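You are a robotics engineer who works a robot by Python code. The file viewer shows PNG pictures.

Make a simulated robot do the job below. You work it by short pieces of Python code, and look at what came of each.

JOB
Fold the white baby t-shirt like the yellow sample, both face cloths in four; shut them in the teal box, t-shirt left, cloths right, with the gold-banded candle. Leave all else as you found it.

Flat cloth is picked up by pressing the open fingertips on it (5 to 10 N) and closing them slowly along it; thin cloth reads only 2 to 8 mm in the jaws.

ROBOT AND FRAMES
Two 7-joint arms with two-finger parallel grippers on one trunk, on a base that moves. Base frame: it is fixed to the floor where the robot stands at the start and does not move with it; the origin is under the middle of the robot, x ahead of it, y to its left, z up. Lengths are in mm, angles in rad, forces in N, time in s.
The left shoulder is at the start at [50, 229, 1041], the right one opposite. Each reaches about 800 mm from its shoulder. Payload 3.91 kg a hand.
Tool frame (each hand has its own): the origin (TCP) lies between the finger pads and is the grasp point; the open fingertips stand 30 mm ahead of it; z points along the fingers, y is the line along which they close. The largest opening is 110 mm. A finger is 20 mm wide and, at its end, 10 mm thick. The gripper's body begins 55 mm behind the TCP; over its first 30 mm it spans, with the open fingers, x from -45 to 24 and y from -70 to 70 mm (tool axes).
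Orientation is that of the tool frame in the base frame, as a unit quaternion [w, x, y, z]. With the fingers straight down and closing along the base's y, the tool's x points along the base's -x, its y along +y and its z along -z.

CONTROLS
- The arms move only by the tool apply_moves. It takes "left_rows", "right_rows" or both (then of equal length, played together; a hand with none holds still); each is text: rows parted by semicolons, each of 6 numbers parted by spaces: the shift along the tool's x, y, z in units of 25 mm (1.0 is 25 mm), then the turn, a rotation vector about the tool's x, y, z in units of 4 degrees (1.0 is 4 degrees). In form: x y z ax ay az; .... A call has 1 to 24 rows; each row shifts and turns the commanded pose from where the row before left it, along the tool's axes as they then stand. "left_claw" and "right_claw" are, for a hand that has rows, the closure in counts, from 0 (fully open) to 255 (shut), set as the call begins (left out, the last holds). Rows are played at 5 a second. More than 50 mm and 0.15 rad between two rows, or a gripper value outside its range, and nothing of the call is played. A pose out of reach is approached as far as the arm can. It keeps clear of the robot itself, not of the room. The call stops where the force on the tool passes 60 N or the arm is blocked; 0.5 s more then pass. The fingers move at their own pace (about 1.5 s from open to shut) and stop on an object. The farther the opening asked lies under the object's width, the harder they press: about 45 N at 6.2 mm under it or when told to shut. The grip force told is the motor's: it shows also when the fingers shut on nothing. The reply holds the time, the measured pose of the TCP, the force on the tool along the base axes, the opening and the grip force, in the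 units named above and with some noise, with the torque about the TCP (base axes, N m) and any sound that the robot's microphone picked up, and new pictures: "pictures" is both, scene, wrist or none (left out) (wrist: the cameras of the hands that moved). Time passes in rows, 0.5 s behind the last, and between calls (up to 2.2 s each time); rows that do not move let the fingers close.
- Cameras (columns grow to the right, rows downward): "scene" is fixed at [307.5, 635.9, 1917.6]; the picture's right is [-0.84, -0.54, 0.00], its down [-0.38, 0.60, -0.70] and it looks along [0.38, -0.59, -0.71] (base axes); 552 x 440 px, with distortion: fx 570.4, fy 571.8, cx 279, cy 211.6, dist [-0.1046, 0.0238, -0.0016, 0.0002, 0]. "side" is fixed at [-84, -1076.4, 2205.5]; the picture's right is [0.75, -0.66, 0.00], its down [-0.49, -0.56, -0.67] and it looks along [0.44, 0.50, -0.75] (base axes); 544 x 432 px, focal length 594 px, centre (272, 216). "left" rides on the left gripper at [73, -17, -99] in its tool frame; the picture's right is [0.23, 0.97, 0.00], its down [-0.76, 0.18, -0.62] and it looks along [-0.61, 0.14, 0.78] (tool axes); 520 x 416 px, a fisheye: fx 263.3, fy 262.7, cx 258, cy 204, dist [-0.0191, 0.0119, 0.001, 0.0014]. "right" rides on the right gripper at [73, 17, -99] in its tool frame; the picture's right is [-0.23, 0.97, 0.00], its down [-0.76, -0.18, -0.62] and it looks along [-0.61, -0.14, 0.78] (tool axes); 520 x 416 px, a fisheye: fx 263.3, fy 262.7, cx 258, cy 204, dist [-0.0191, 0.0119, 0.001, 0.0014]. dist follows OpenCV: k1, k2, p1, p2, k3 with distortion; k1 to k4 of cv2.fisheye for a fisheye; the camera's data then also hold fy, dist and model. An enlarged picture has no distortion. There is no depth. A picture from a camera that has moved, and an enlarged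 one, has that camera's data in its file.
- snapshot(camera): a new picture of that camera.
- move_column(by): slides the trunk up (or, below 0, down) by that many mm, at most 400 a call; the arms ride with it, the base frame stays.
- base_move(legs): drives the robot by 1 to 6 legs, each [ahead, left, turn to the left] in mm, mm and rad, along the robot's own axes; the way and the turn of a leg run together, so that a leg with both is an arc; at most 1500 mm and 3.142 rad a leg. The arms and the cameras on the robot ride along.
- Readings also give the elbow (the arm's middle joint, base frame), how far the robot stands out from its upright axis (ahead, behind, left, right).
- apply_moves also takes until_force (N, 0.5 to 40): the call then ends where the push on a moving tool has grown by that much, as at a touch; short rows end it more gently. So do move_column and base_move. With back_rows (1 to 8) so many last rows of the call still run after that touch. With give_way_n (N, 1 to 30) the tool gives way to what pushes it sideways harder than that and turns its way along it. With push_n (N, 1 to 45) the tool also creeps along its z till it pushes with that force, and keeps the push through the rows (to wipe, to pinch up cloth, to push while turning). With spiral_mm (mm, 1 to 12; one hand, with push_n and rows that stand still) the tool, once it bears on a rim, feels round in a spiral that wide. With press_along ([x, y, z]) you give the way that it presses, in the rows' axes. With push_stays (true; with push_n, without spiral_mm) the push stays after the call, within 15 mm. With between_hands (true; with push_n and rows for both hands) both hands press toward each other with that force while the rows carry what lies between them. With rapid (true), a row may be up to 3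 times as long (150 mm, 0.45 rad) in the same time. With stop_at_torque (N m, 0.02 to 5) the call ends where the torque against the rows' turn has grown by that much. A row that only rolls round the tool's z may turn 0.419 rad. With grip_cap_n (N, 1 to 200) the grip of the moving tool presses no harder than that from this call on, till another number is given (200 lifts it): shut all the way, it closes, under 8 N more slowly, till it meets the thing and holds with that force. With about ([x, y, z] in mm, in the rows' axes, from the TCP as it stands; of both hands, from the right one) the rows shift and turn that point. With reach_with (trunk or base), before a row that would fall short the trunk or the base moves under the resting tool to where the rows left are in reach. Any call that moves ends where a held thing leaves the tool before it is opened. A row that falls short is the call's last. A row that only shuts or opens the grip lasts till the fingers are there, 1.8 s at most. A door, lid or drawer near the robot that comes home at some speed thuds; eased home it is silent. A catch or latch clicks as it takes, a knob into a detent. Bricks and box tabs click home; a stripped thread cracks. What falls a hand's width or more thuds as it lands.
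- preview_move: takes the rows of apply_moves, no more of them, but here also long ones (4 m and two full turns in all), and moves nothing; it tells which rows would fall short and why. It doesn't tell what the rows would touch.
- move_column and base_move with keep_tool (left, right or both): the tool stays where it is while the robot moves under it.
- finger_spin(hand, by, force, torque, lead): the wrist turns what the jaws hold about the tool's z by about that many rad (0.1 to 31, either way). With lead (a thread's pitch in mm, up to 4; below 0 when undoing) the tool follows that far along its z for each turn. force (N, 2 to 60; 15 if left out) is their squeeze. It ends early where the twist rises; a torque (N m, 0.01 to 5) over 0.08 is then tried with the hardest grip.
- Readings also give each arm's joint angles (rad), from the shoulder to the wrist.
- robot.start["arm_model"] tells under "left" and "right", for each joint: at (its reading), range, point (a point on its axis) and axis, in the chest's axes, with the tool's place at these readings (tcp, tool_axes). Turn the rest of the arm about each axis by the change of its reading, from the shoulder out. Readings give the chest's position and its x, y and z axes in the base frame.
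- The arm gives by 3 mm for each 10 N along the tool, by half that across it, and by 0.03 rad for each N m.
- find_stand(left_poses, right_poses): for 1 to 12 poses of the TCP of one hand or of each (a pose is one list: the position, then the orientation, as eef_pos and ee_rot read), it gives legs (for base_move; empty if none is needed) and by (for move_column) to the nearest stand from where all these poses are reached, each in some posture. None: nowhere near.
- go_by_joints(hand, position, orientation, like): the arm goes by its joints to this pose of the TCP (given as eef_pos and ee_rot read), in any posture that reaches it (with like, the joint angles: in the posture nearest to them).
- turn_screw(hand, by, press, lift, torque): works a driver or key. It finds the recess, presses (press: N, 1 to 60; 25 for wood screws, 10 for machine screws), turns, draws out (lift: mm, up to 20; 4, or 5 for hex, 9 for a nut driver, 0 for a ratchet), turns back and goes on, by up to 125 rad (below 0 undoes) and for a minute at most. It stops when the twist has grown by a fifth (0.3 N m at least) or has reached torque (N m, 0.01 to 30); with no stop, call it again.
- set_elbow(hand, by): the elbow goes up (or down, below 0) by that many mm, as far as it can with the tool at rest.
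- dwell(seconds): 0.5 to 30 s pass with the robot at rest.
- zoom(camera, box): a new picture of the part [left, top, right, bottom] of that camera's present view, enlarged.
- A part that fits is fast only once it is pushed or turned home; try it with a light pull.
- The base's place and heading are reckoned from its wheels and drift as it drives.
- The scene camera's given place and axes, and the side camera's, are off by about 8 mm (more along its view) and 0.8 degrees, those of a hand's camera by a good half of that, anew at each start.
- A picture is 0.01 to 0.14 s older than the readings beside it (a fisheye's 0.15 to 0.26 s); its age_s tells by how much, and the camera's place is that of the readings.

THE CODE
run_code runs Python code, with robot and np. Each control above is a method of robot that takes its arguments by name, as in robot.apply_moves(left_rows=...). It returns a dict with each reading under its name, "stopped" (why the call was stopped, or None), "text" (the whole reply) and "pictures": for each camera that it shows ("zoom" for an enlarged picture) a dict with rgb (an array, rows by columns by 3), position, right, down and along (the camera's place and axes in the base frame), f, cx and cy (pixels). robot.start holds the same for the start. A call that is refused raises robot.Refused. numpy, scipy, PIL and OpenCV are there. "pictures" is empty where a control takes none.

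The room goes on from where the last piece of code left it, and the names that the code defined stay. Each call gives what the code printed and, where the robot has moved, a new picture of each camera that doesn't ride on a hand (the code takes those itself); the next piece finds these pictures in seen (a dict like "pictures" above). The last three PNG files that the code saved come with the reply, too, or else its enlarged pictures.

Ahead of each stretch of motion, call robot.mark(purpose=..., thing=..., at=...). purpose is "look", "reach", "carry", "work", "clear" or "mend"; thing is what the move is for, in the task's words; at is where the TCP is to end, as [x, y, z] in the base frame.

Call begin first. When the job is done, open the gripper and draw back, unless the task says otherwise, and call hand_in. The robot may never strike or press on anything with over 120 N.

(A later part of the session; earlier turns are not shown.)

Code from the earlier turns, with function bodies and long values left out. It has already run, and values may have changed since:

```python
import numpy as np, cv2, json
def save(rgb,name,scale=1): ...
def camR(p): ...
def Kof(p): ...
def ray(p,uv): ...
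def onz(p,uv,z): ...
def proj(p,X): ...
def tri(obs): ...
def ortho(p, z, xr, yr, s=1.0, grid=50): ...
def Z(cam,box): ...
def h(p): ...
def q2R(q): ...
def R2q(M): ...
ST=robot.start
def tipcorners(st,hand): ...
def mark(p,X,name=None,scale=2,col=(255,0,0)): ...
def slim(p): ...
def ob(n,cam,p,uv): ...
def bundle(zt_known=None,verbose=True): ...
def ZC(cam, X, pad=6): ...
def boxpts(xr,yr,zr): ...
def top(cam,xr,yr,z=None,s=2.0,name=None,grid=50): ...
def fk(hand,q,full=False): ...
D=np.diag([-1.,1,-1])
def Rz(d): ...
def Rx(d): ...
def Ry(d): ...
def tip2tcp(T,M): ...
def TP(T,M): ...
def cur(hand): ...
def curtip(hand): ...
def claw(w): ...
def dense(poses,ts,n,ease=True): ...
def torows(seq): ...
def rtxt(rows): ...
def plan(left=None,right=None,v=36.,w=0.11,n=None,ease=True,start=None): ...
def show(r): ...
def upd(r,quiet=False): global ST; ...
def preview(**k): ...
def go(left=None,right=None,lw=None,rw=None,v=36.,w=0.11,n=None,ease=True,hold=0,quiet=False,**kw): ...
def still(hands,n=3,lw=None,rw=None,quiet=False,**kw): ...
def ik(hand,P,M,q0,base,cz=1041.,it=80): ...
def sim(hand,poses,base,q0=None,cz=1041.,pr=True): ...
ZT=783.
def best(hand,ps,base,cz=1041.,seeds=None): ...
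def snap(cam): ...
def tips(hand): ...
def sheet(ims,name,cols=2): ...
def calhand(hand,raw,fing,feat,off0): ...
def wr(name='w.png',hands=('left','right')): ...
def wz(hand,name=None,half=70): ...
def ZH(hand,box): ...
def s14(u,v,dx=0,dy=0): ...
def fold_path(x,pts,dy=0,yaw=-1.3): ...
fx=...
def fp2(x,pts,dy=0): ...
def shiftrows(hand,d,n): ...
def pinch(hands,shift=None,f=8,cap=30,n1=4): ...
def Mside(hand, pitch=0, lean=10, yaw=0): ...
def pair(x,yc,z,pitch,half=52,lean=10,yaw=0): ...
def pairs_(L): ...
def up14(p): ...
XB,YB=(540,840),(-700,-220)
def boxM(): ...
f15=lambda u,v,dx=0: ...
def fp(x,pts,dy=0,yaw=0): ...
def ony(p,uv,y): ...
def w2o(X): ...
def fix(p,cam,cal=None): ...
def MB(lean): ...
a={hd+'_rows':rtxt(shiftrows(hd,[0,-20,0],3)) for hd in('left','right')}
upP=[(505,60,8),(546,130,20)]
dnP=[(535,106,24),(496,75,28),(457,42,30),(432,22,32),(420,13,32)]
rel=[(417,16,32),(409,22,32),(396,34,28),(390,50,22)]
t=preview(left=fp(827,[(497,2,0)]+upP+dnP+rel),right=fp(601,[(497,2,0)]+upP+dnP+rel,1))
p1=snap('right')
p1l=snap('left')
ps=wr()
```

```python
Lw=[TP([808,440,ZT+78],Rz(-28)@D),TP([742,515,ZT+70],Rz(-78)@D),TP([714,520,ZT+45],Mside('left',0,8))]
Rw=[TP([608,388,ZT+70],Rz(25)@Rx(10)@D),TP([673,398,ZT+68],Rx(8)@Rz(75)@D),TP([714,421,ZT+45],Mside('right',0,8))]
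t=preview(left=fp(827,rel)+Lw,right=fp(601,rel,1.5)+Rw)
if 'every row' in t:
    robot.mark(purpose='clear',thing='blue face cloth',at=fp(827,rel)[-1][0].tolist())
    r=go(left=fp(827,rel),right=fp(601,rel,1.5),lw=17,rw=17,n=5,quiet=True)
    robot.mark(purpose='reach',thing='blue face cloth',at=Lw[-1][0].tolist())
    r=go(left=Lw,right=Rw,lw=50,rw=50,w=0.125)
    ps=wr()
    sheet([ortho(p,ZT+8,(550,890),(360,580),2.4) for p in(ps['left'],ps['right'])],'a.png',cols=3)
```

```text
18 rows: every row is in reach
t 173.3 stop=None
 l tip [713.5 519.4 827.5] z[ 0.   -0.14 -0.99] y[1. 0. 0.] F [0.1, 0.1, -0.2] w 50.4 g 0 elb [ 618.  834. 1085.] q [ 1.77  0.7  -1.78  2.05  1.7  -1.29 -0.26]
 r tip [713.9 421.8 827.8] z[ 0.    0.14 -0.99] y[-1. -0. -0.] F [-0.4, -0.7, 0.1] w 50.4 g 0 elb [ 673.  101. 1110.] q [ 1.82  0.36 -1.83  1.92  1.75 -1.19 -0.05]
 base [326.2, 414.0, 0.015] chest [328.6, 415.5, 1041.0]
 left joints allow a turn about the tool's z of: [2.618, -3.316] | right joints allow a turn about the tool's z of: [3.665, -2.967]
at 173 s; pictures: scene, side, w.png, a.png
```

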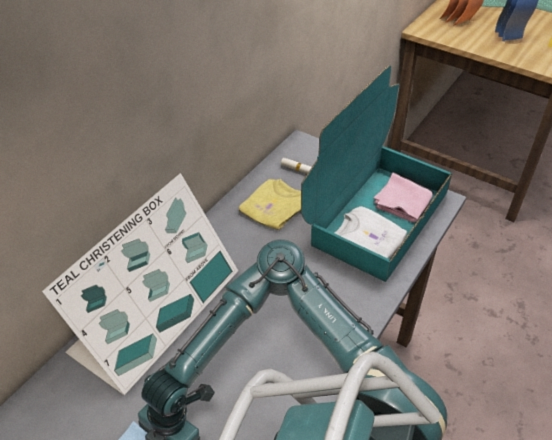

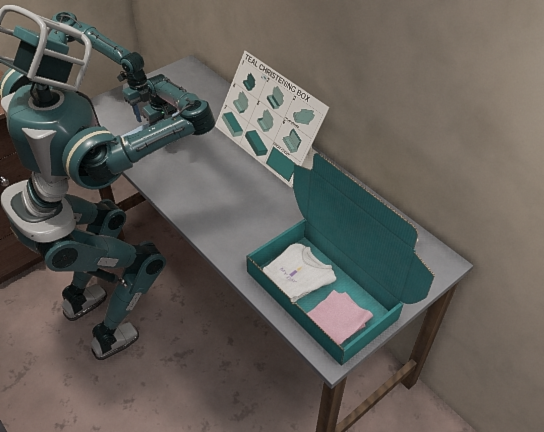

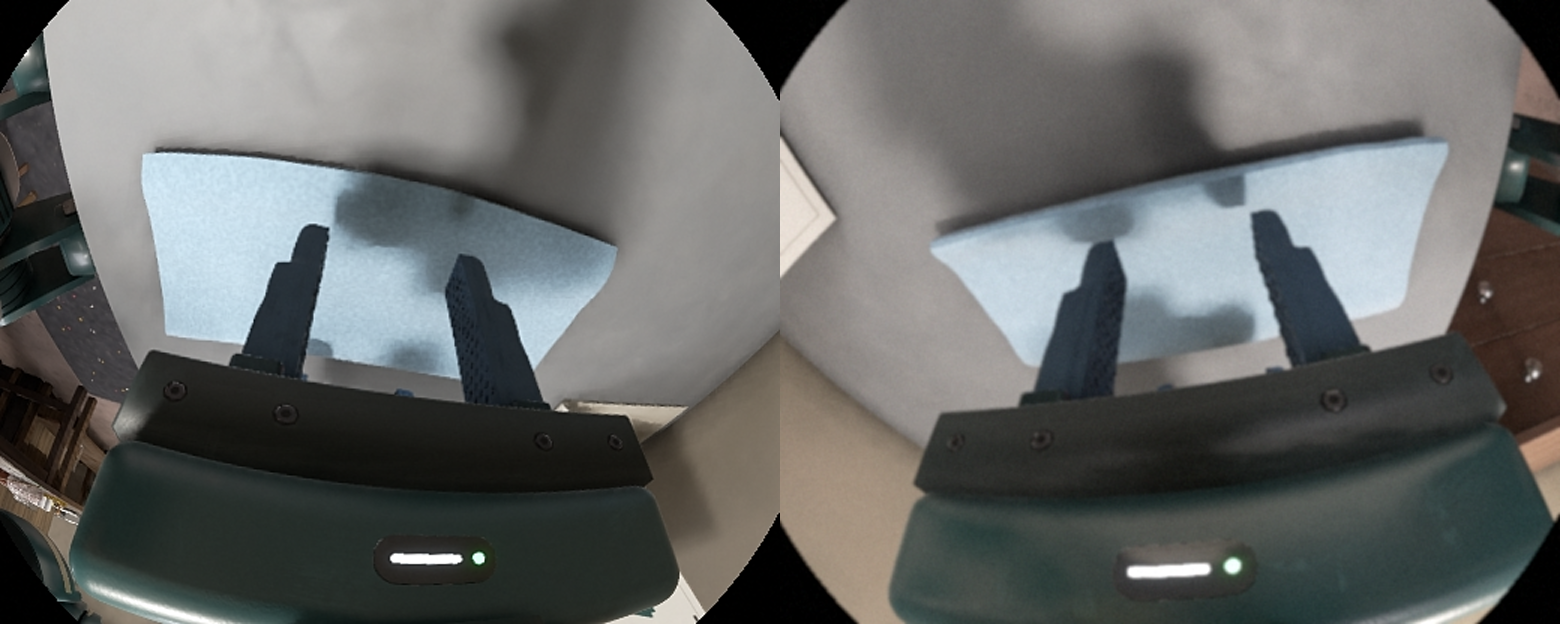

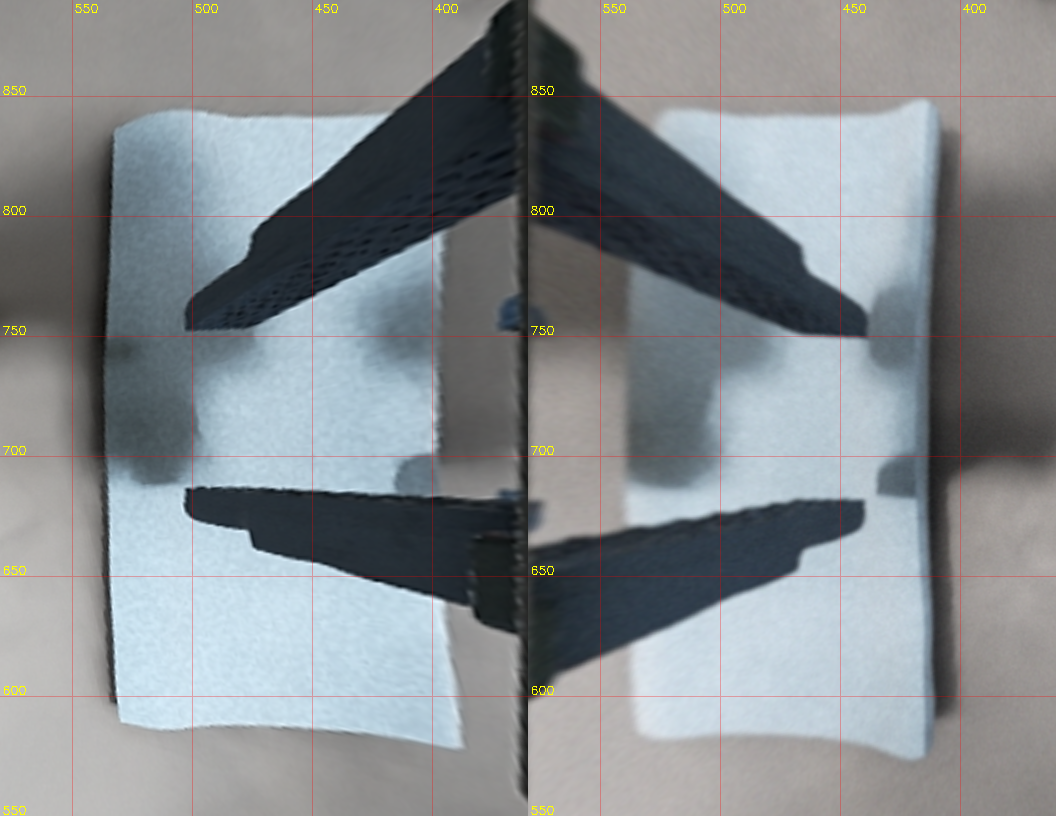

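```python
pa=ZH('left',[80,70,260,170]); pb=ZH('left',[280,100,440,230])
sheet([up14(pa),up14(pb)],'a.png')
pc=ZC('scene',boxpts((800,860),(400,540),(ZT,)),0); pd=ZC('side',boxpts((570,640),(400,540),(ZT,)),0)
sheet([up14(pc),up14(pd)],'b.png')
```

```text
at 173 s; pictures: a.png, b.png
```

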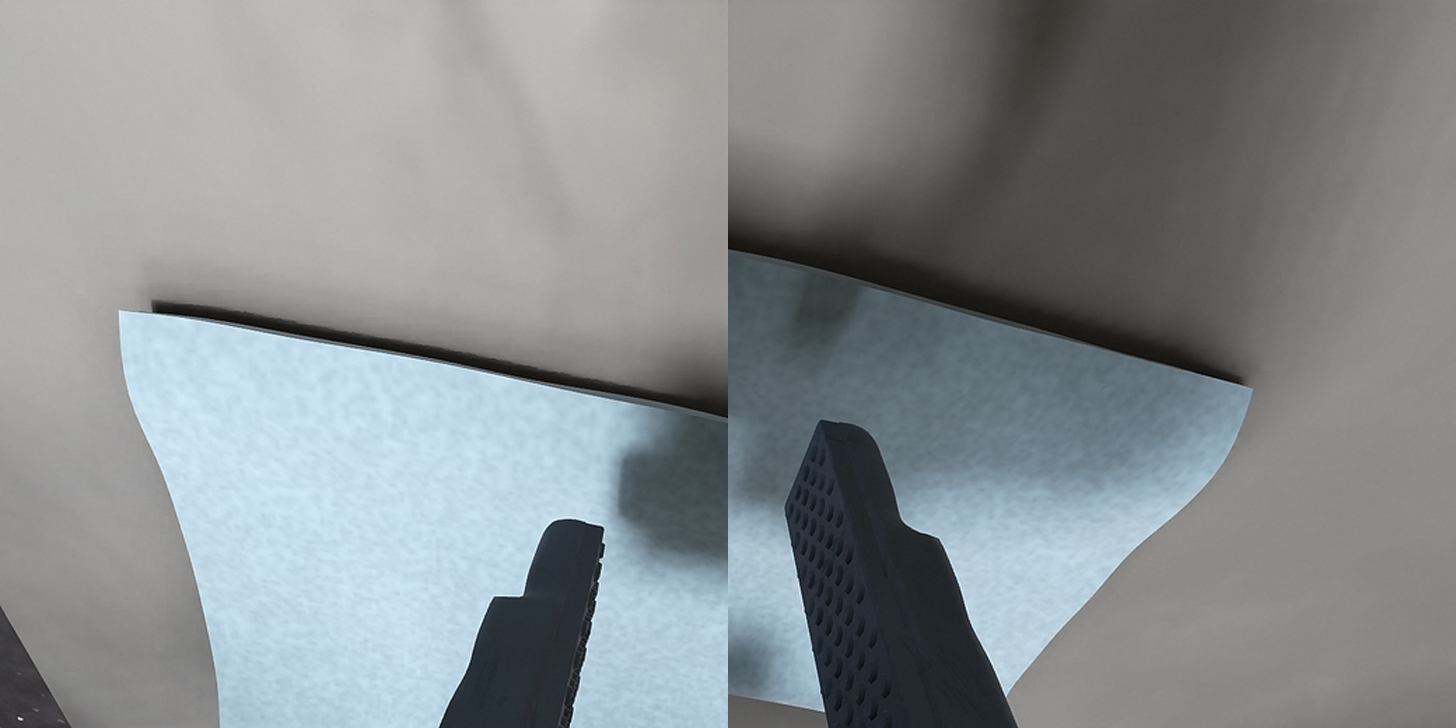

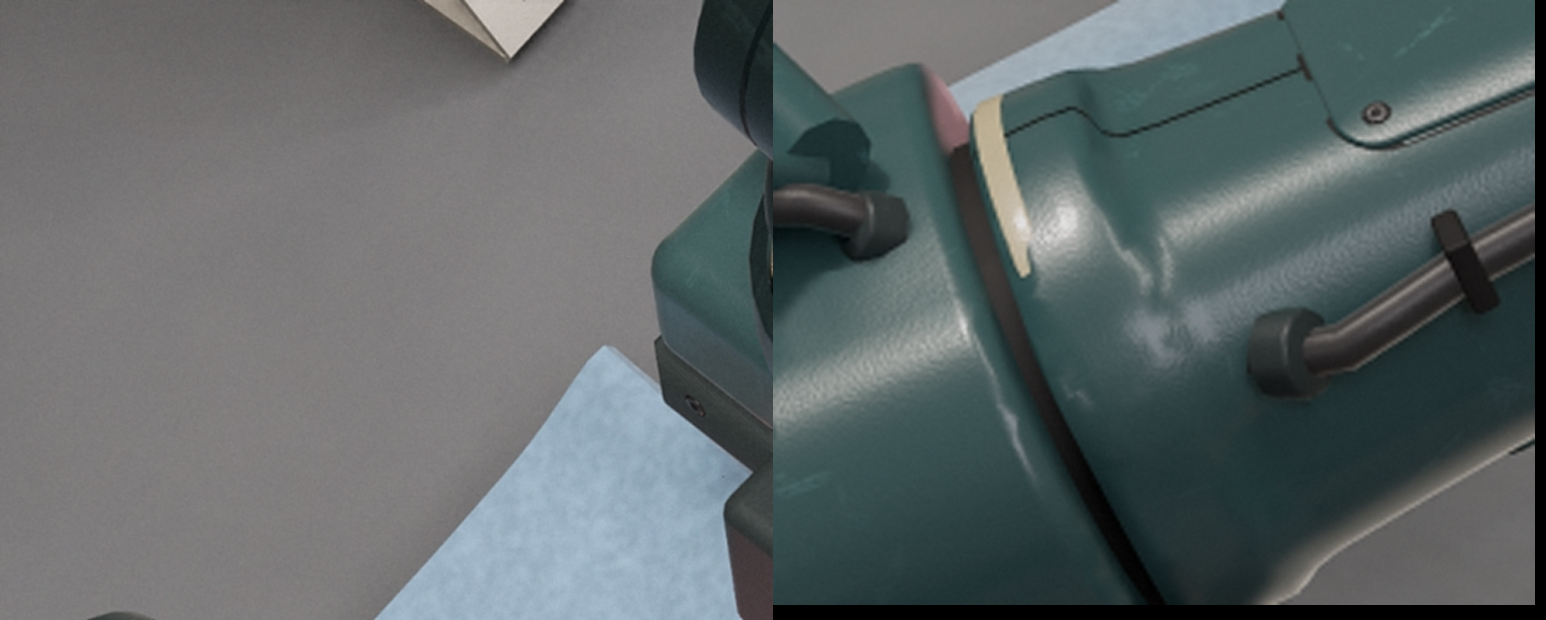

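```python
robot.mark(purpose='reach',thing='blue face cloth',at=[713,517,ZT+33])
r=go(left=[TP([713,514,ZT+17],Mside('left',0,8))],right=[TP([713,421,ZT+17],Mside('right',0,8))],v=20,quiet=True)
robot.mark(purpose='work',thing='blue face cloth',at=[713,517,ZT+33])
r=pinch(['left','right'],None,f=10,n1=5)
ps=wr(); sheet([cv2.resize(wz(hd)['rgb'],None,fx=1.5,fy=1.5) for hd in('left','right')],'z.png')
```

```text
touch [([713.0, 512.3, 788.6], [-0.3, 1.3, 7.9]), ([712.8, 422.2, 788.3], [-1.5, -3.5, 10.4])]
t 179.0 stop=None
 l tip [713.8 510.8 788.8] z[ 0.   -0.14 -0.99] y[1. 0. 0.] F [0.8, -0.7, 10.5] w 10.0 g 27 elb [ 627.  825. 1064.] q [ 1.68  0.66 -1.81  2.03  1.61 -1.24 -0.24]
 r tip [713.  423.2 788.7] z[ 0.    0.15 -0.99] y[-1.  0. -0.] F [0.2, 0.7, 8.7] w 7.2 g 34 elb [ 678.  104. 1087.] q [ 1.74  0.35 -1.88  1.91  1.65 -1.14 -0.02]
 base [326.2, 414.1, 0.015] chest [327.8, 415.4, 1041.1]
 left joints allow a turn about the tool's z of: [2.618, -3.142] | right joints allow a turn about the tool's z of: [3.665, -2.967]
at 179 s; pictures: scene, side, w.png, z.png
```

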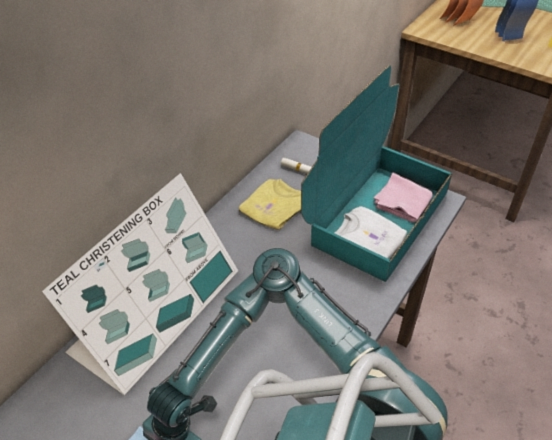

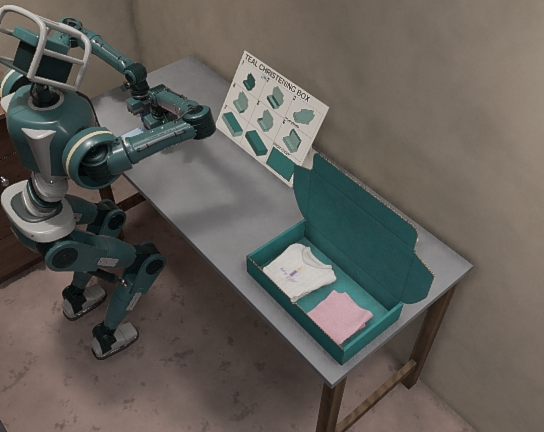

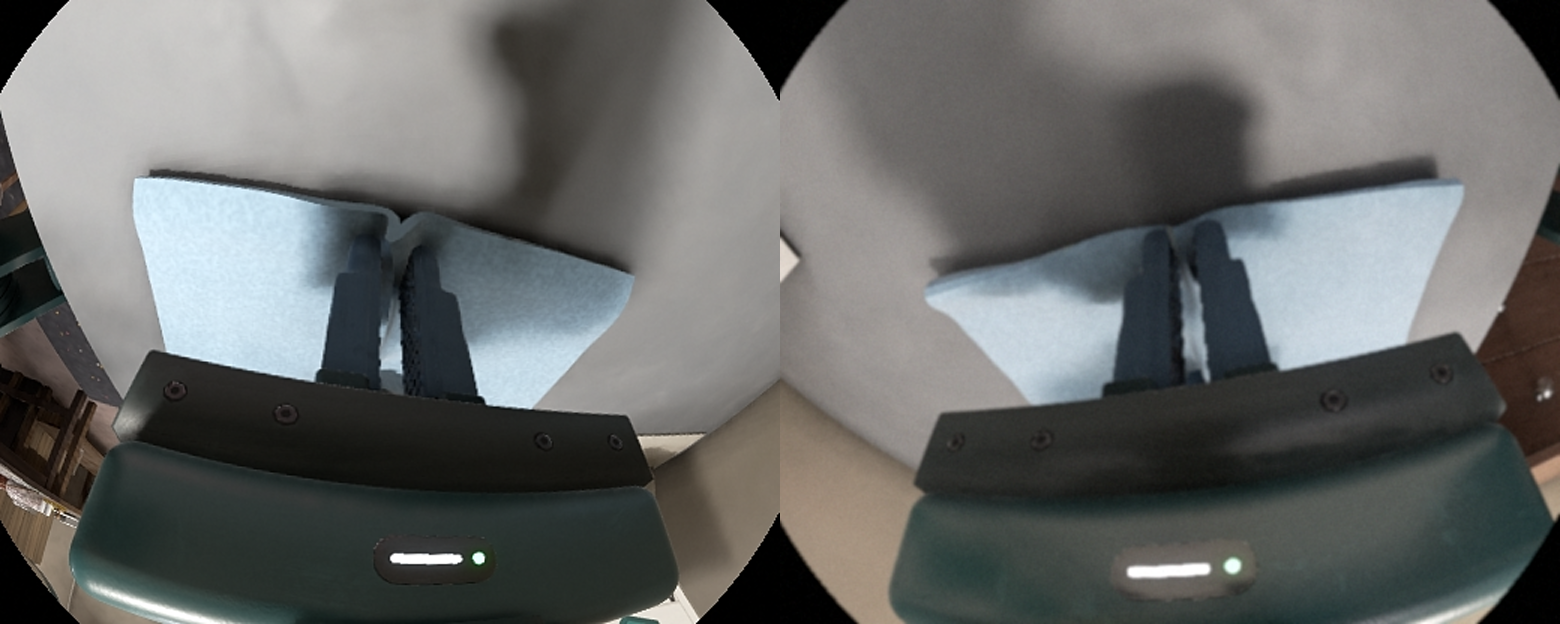

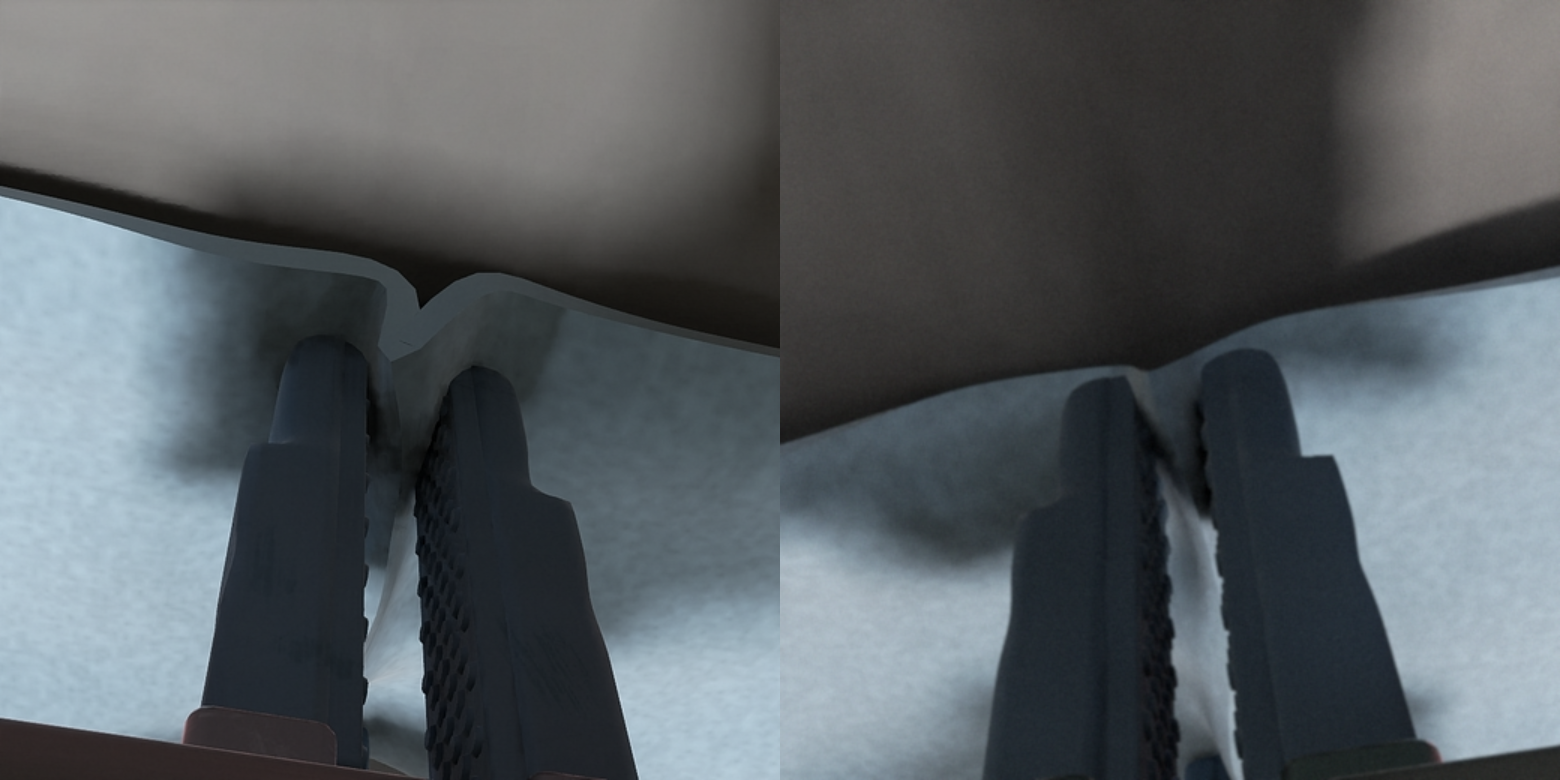

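```python
W=pairs_([(713,467,70,3,44,8),(716,464,140,12,44,8),(728,420,190,22,44,8),(742,360,214,28,44,8)])
t=preview(**W)
if 'every row' in t:
    robot.mark(purpose='carry',thing='blue face cloth',at=W['left'][-1][0].tolist())
    r=go(**W,v=22)
    ps=wr(); pp=fx(boxpts((680,800),(270,450),(ZT+80,ZT+220)))
    sheet([up14(ZH('left',[140,35,320,215])),up14(ZH('right',[215,25,395,205]))],'a.png')
```

```text
8 rows: every row is in reach
t 182.1 stop=None
 l tip [742.2 403.4 991.1] z[ 0.46 -0.13 -0.88] y[0.89 0.   0.46] F [-0.2, -0.4, -0.2] w 8.0 g 28 elb [ 634.  733. 1189.] q [ 2.09  0.34 -1.59  1.97  1.59 -1.41  0.05]
 r tip [742.8 317.4 993.3] z[ 0.46  0.13 -0.88] y[-0.88 -0.01 -0.47] F [-0.5, 0.2, -0.2] w 6.8 g 31 elb [ 583.   -8. 1177.] q [ 2.18  0.76 -1.68  2.22  1.64 -1.37 -0.11]
 base [326.2, 414.0, 0.015] chest [328.6, 415.7, 1041.6]
 left joints allow a turn about the tool's z of: [2.967, -2.967] | right joints allow a turn about the tool's z of: [3.142, -2.793]
at 182 s; pictures: scene, side, w.png, z.png, a.png
```

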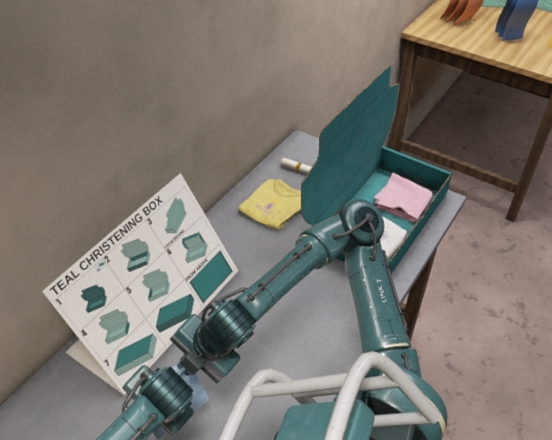

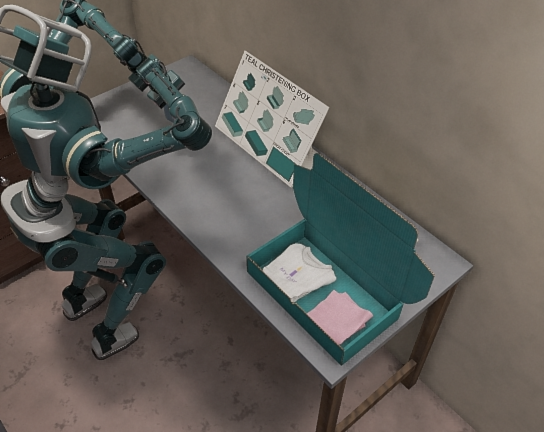

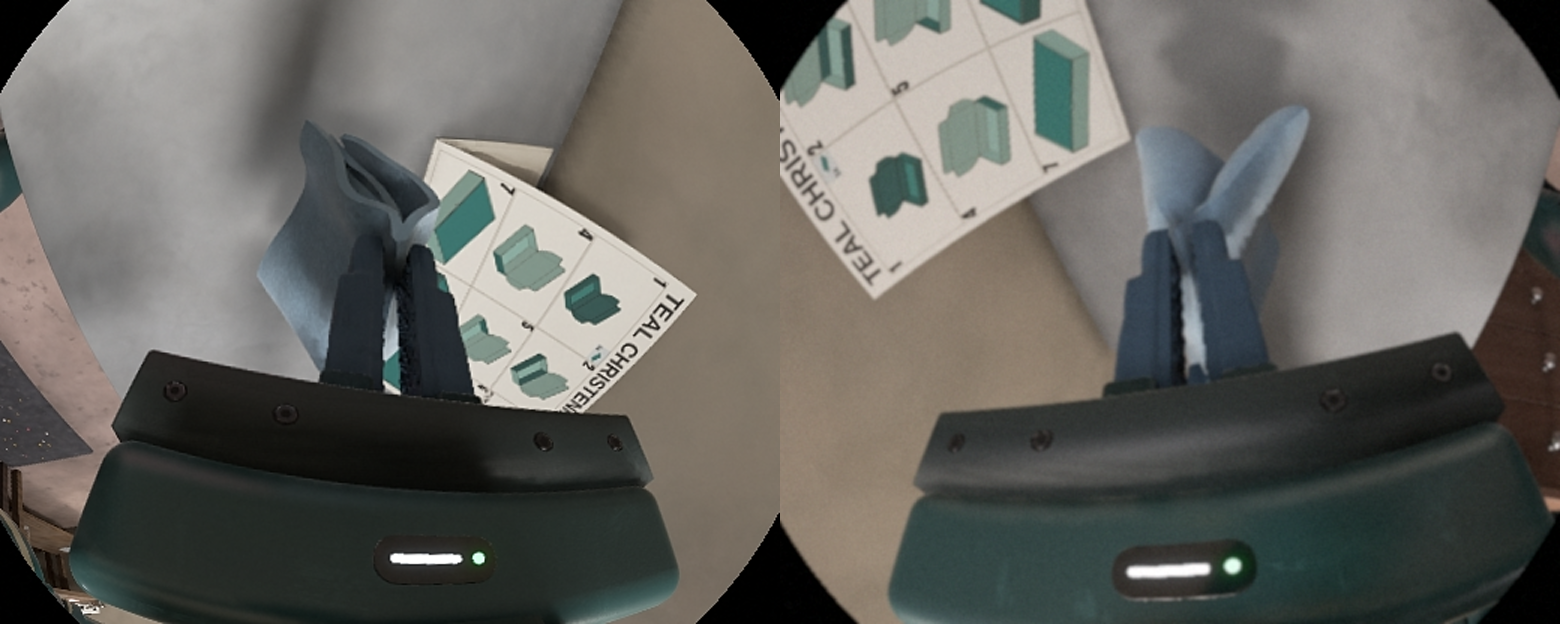

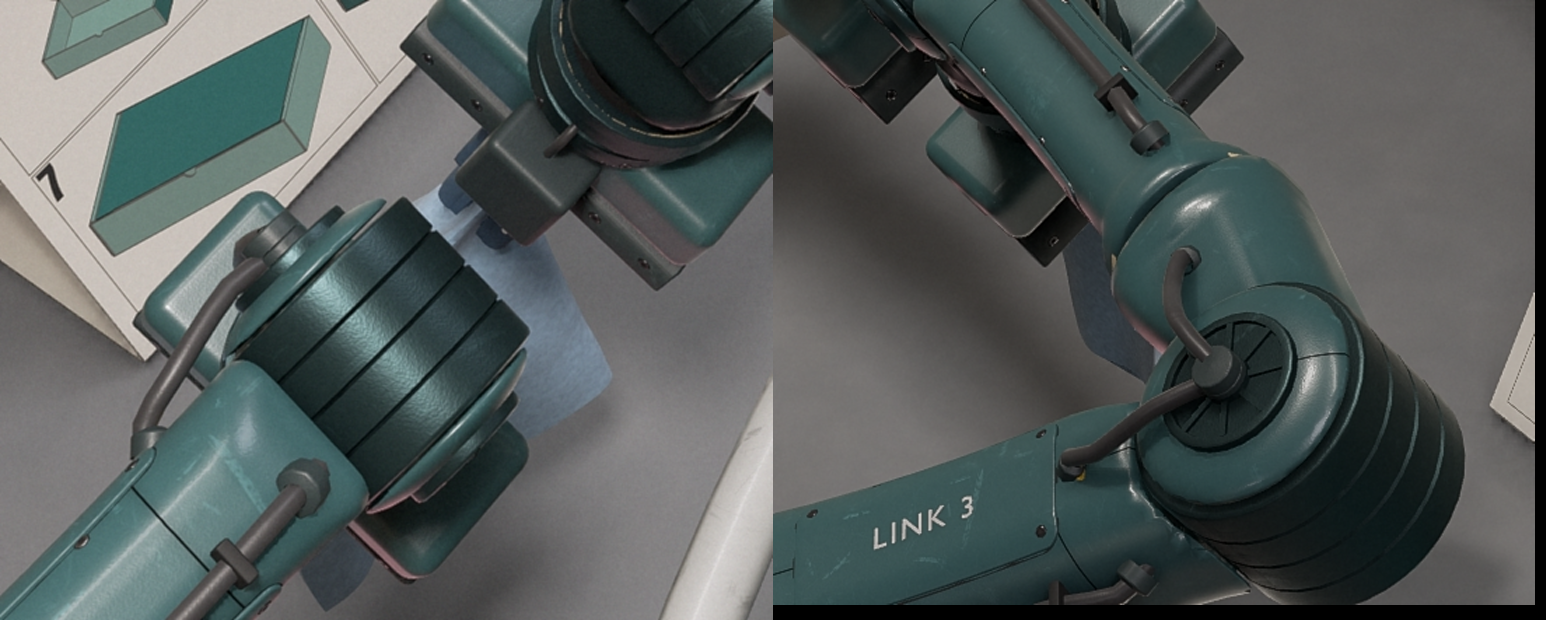

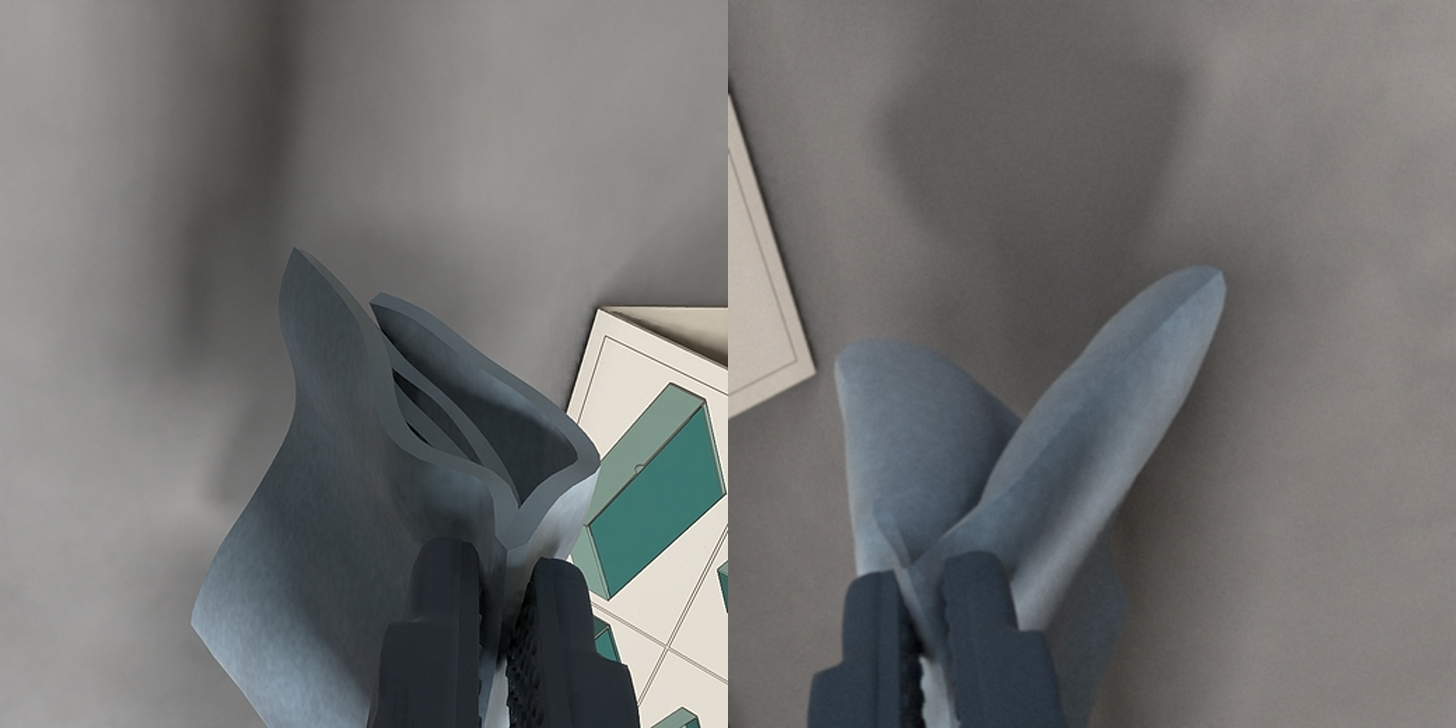

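```python
robot.mark(purpose='carry',thing='blue face cloth',at=[660,-497,1018])
r=upd(robot.base_move(legs=[[-80,-886,0.0]]))
ps=wr()
XB=(540,860)
sheet([ortho(p,861,XB,YB,1.6) for p in(ps['left'],ps['right'])]+[ortho(p,ZT+20,XB,YB,1.6) for p in(ps['left'],ps['right'])],'a.png')
```

```text
t 190.4 stop=None
 l tip [ 680.4 -484.9  991.1] z[ 0.46 -0.13 -0.88] y[0.89 0.01 0.46] F [0.0, -0.5, -0.3] w 8.0 g 28 elb [ 570. -156. 1189.] q [ 2.09  0.34 -1.59  1.97  1.59 -1.41  0.05]
 r tip [ 681.3 -571.1  993. ] z[ 0.46  0.13 -0.88] y[-0.88 -0.01 -0.47] F [-0.7, -0.2, -0.5] w 6.8 g 31 elb [ 524. -897. 1177.] q [ 2.18  0.76 -1.68  2.22  1.64 -1.38 -0.11]
 base [264.4, -472.8, 0.02] chest [266.8, -475.4, 1041.7]
at 190 s; pictures: scene, side, w.png, a.png
```

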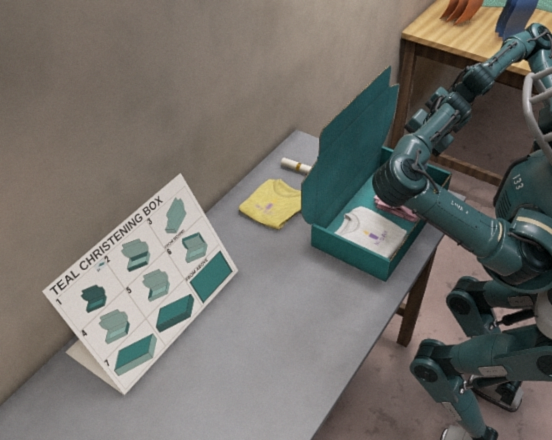

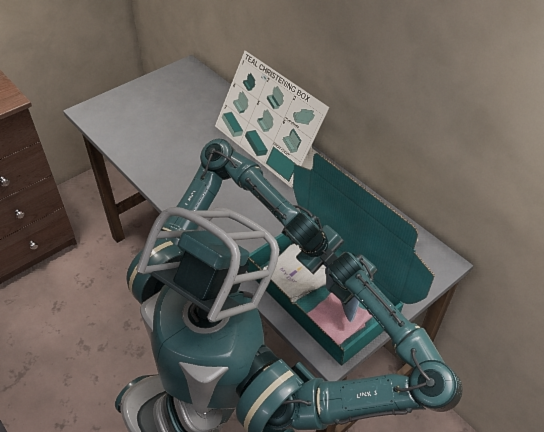

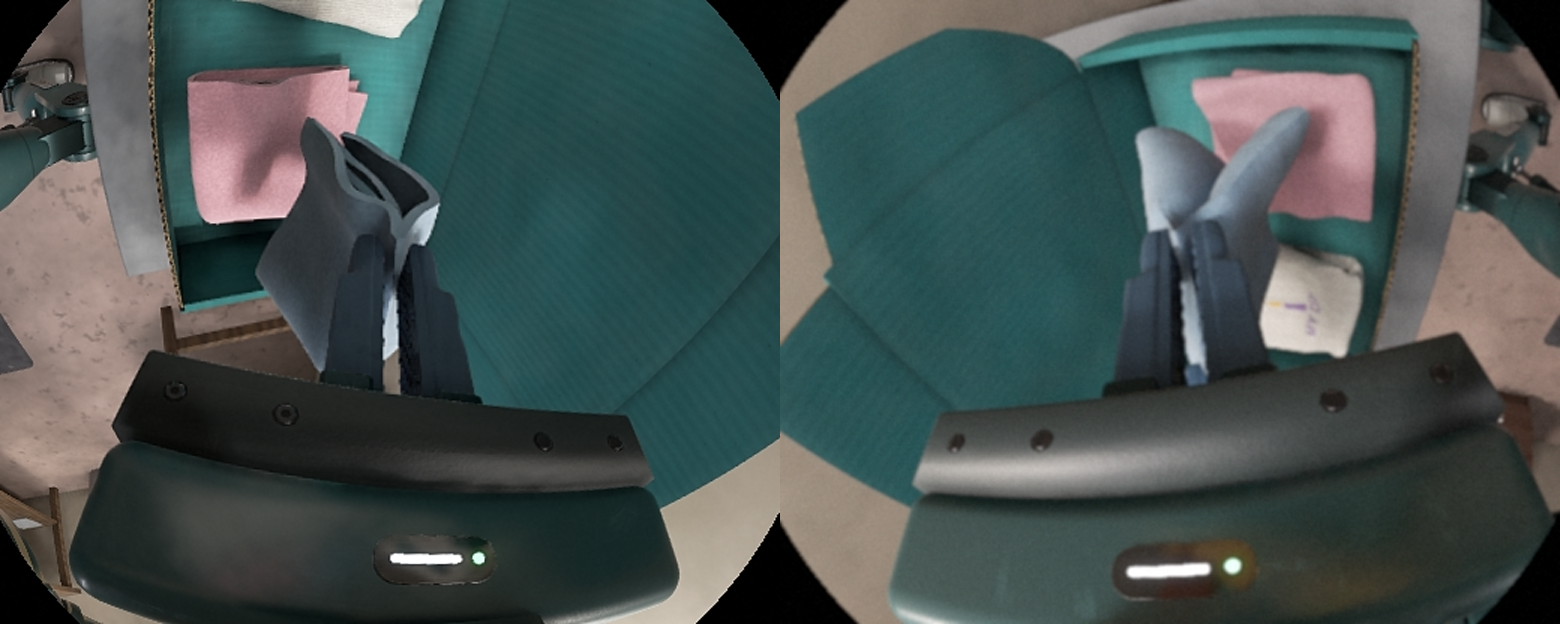

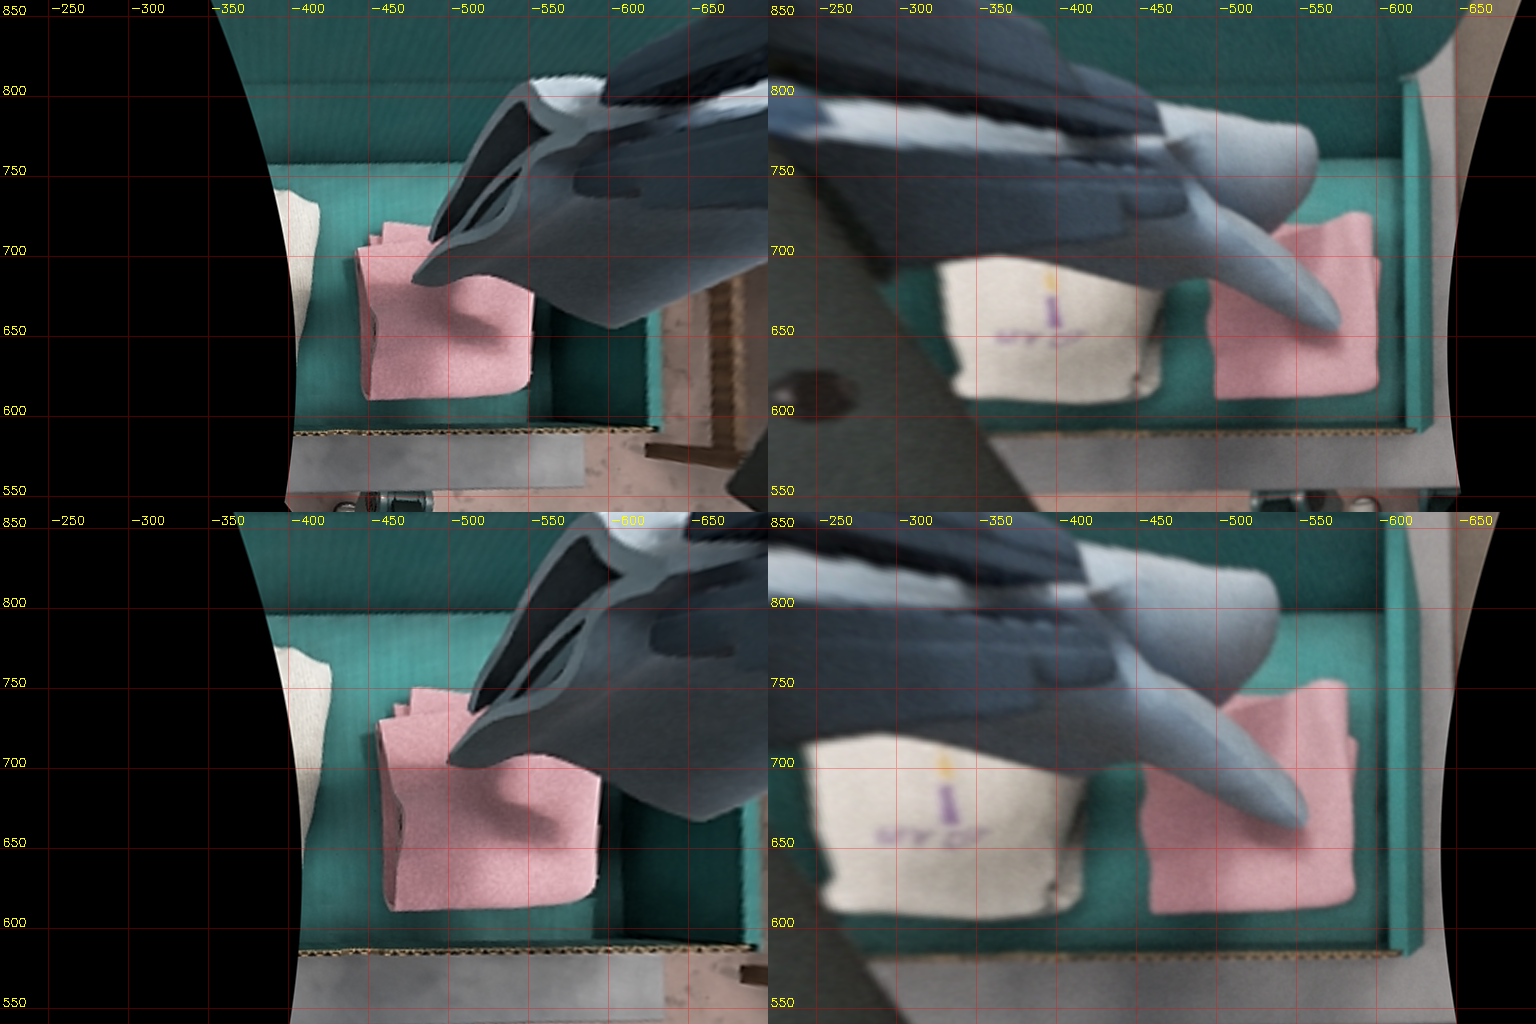

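```python
WO=dict(a=1.9,c=np.array([570.,-640,0]),d=np.array([22.,24,0]))
YC=-527
Wd=pairs_([(x,YC,z,p,43.5,8,0.7) for x,z,p in[(720,188,40),(746,152,50)]])
robot.mark(purpose='carry',thing='blue face cloth',at=[628,-483,ZT+70])
r=go(**Wd,v=20)
ps=wr(); pp=fx(boxpts((600,800),(-610,-440),(ZT,ZT+120)))
```

```text
t 192.2 stop=None
 l tip [ 745.2 -484.4  934.5] z[ 0.76 -0.13 -0.64] y[0.64 0.01 0.77] F [-0.2, -0.6, -0.4] w 7.6 g 34 elb [ 589. -167. 1158.] q [ 1.98  0.3  -1.83  2.09  0.94 -1.33  0.31]
 r tip [ 746.4 -570.6  934.7] z[ 0.75  0.15 -0.64] y[-0.65 -0.01 -0.76] F [-0.5, 0.6, -0.3] w 6.4 g 30 elb [ 548. -896. 1133.] q [ 1.99  0.75 -1.87  2.35  0.88 -1.27  0.15]
 base [264.3, -472.9, 0.02] chest [266.9, -475.7, 1041.7]
 left joints allow a turn about the tool's z of: [3.84, -4.189] | right joints allow a turn about the tool's z of: [4.014, -3.665]
at 193 s; pictures: scene, side, w.png, z.png
```

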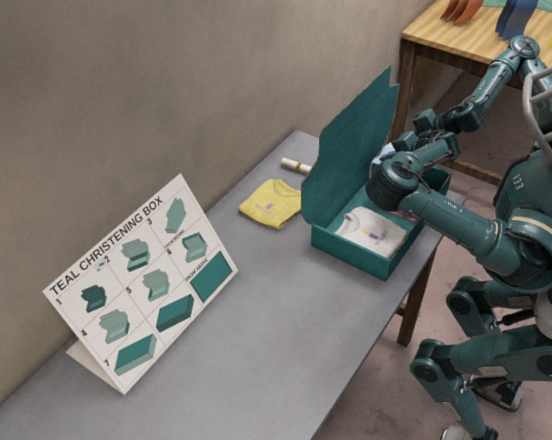

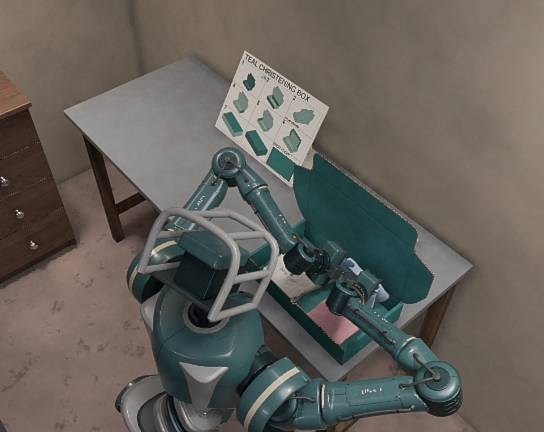

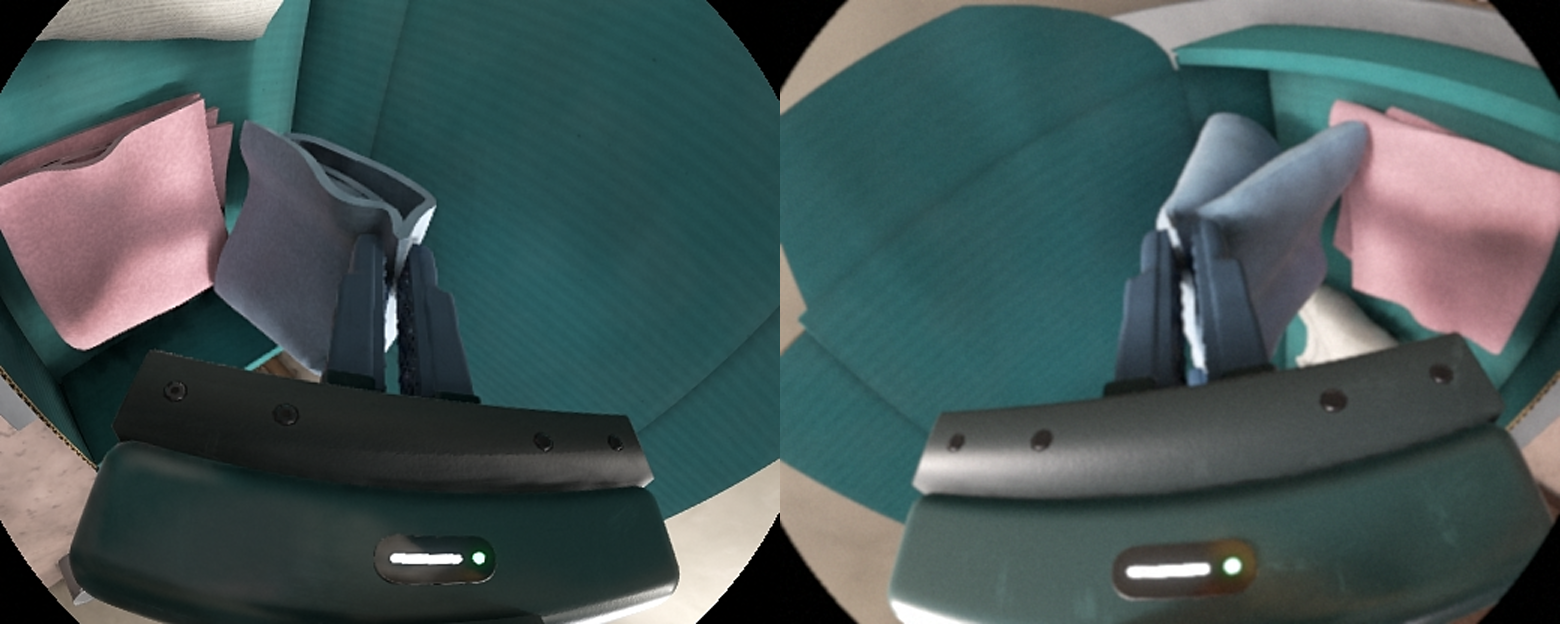

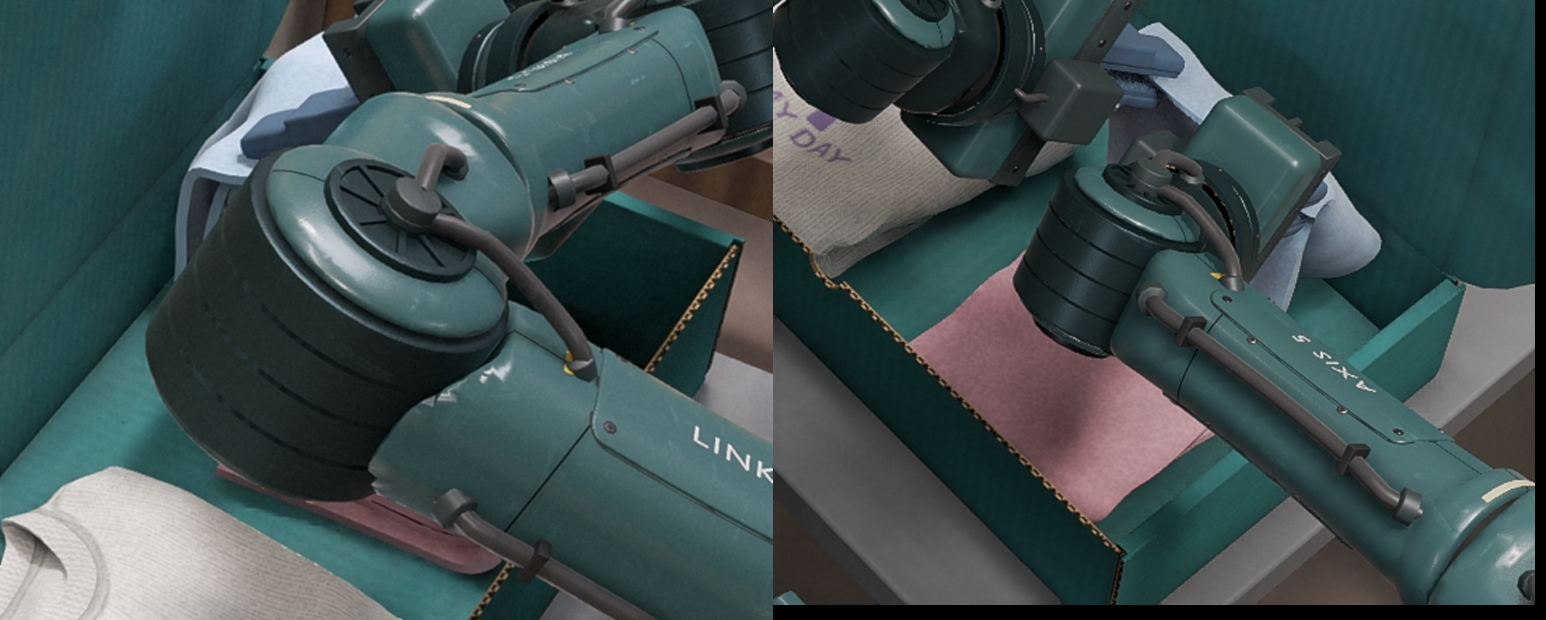

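```python
print('near right',tri([(ps['left'],f15(216,288)),(ps['right'],f15(1366,126,780))]))
print('near left',[np.round(onz(ps['left'],f15(246,121),z)) for z in (820,830)])
print('pink top far-left corner',tri([(ps['left'],f15(201,97)),(ps['right'],f15(1357,292,780))]), 'pink far right',tri([(ps['left'],f15(228,236)),(ps['right'],f15(1335,103,780))]))
print('pink near left',tri([(ps['right'],f15(1497,354,780)),(pp[1],s14(912,343,773))]))
```

```text
near right (array([ 725.50796833, -580.501612  ,  821.25850247]), [1.8, 1.8])
near left [array([ 751., -469.,  820.]), array([ 745., -465.,  830.])]
pink top far-left corner (array([ 723.97496865, -452.76228068,  813.35742909]), [2.5, 2.5]) pink far right (array([ 760.11218365, -574.86711378,  784.13192654]), [0.0, 0.0])
pink near left (array([ 611.66060852, -460.25332039,  808.22524125]), [1.0, 1.0])
at 193 s; pictures: none, as the robot has not moved
```

```python
W2=pairs_([(x,YC,z,p,43.5,8,0.7) for x,z,p in[(749,134,52),(729,124,52),(700,106,46),(669,80,34),(644,54,20),(631,42,13)]])
robot.mark(purpose='carry',thing='blue face cloth',at=W2['left'][-1][0].tolist())
r=go(**W2,v=13,w=0.08)
ps=wr(); CREG=boxpts((590,810),(-620,-420),(ZT,ZT+50)); pp=fx(CREG)
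```

```text
t 195.6 stop=None
 l tip [ 631.  -482.7  826.2] z[ 0.23 -0.14 -0.96] y[0.97 0.01 0.23] F [1.2, -1.7, 0.1] w 6.8 g 32 elb [ 604. -159. 1100.] q [ 1.78  0.32 -1.77  2.09  1.42 -1.26  0.21]
 r tip [ 632.1 -570.3  825.1] z[ 0.23  0.14 -0.96] y[-0.97 -0.01 -0.24] F [0.0, 0.9, 1.2] w 6.0 g 28 elb [ 560. -894. 1102.] q [ 1.85  0.74 -1.89  2.35  1.38 -1.2   0.06]
 base [264.4, -472.9, 0.02] chest [267.0, -475.6, 1041.4]
 left joints allow a turn about the tool's z of: [3.142, -2.793] | right joints allow a turn about the tool's z of: [2.967, -2.967]
at 196 s; pictures: scene, side, w.png, z.png
```

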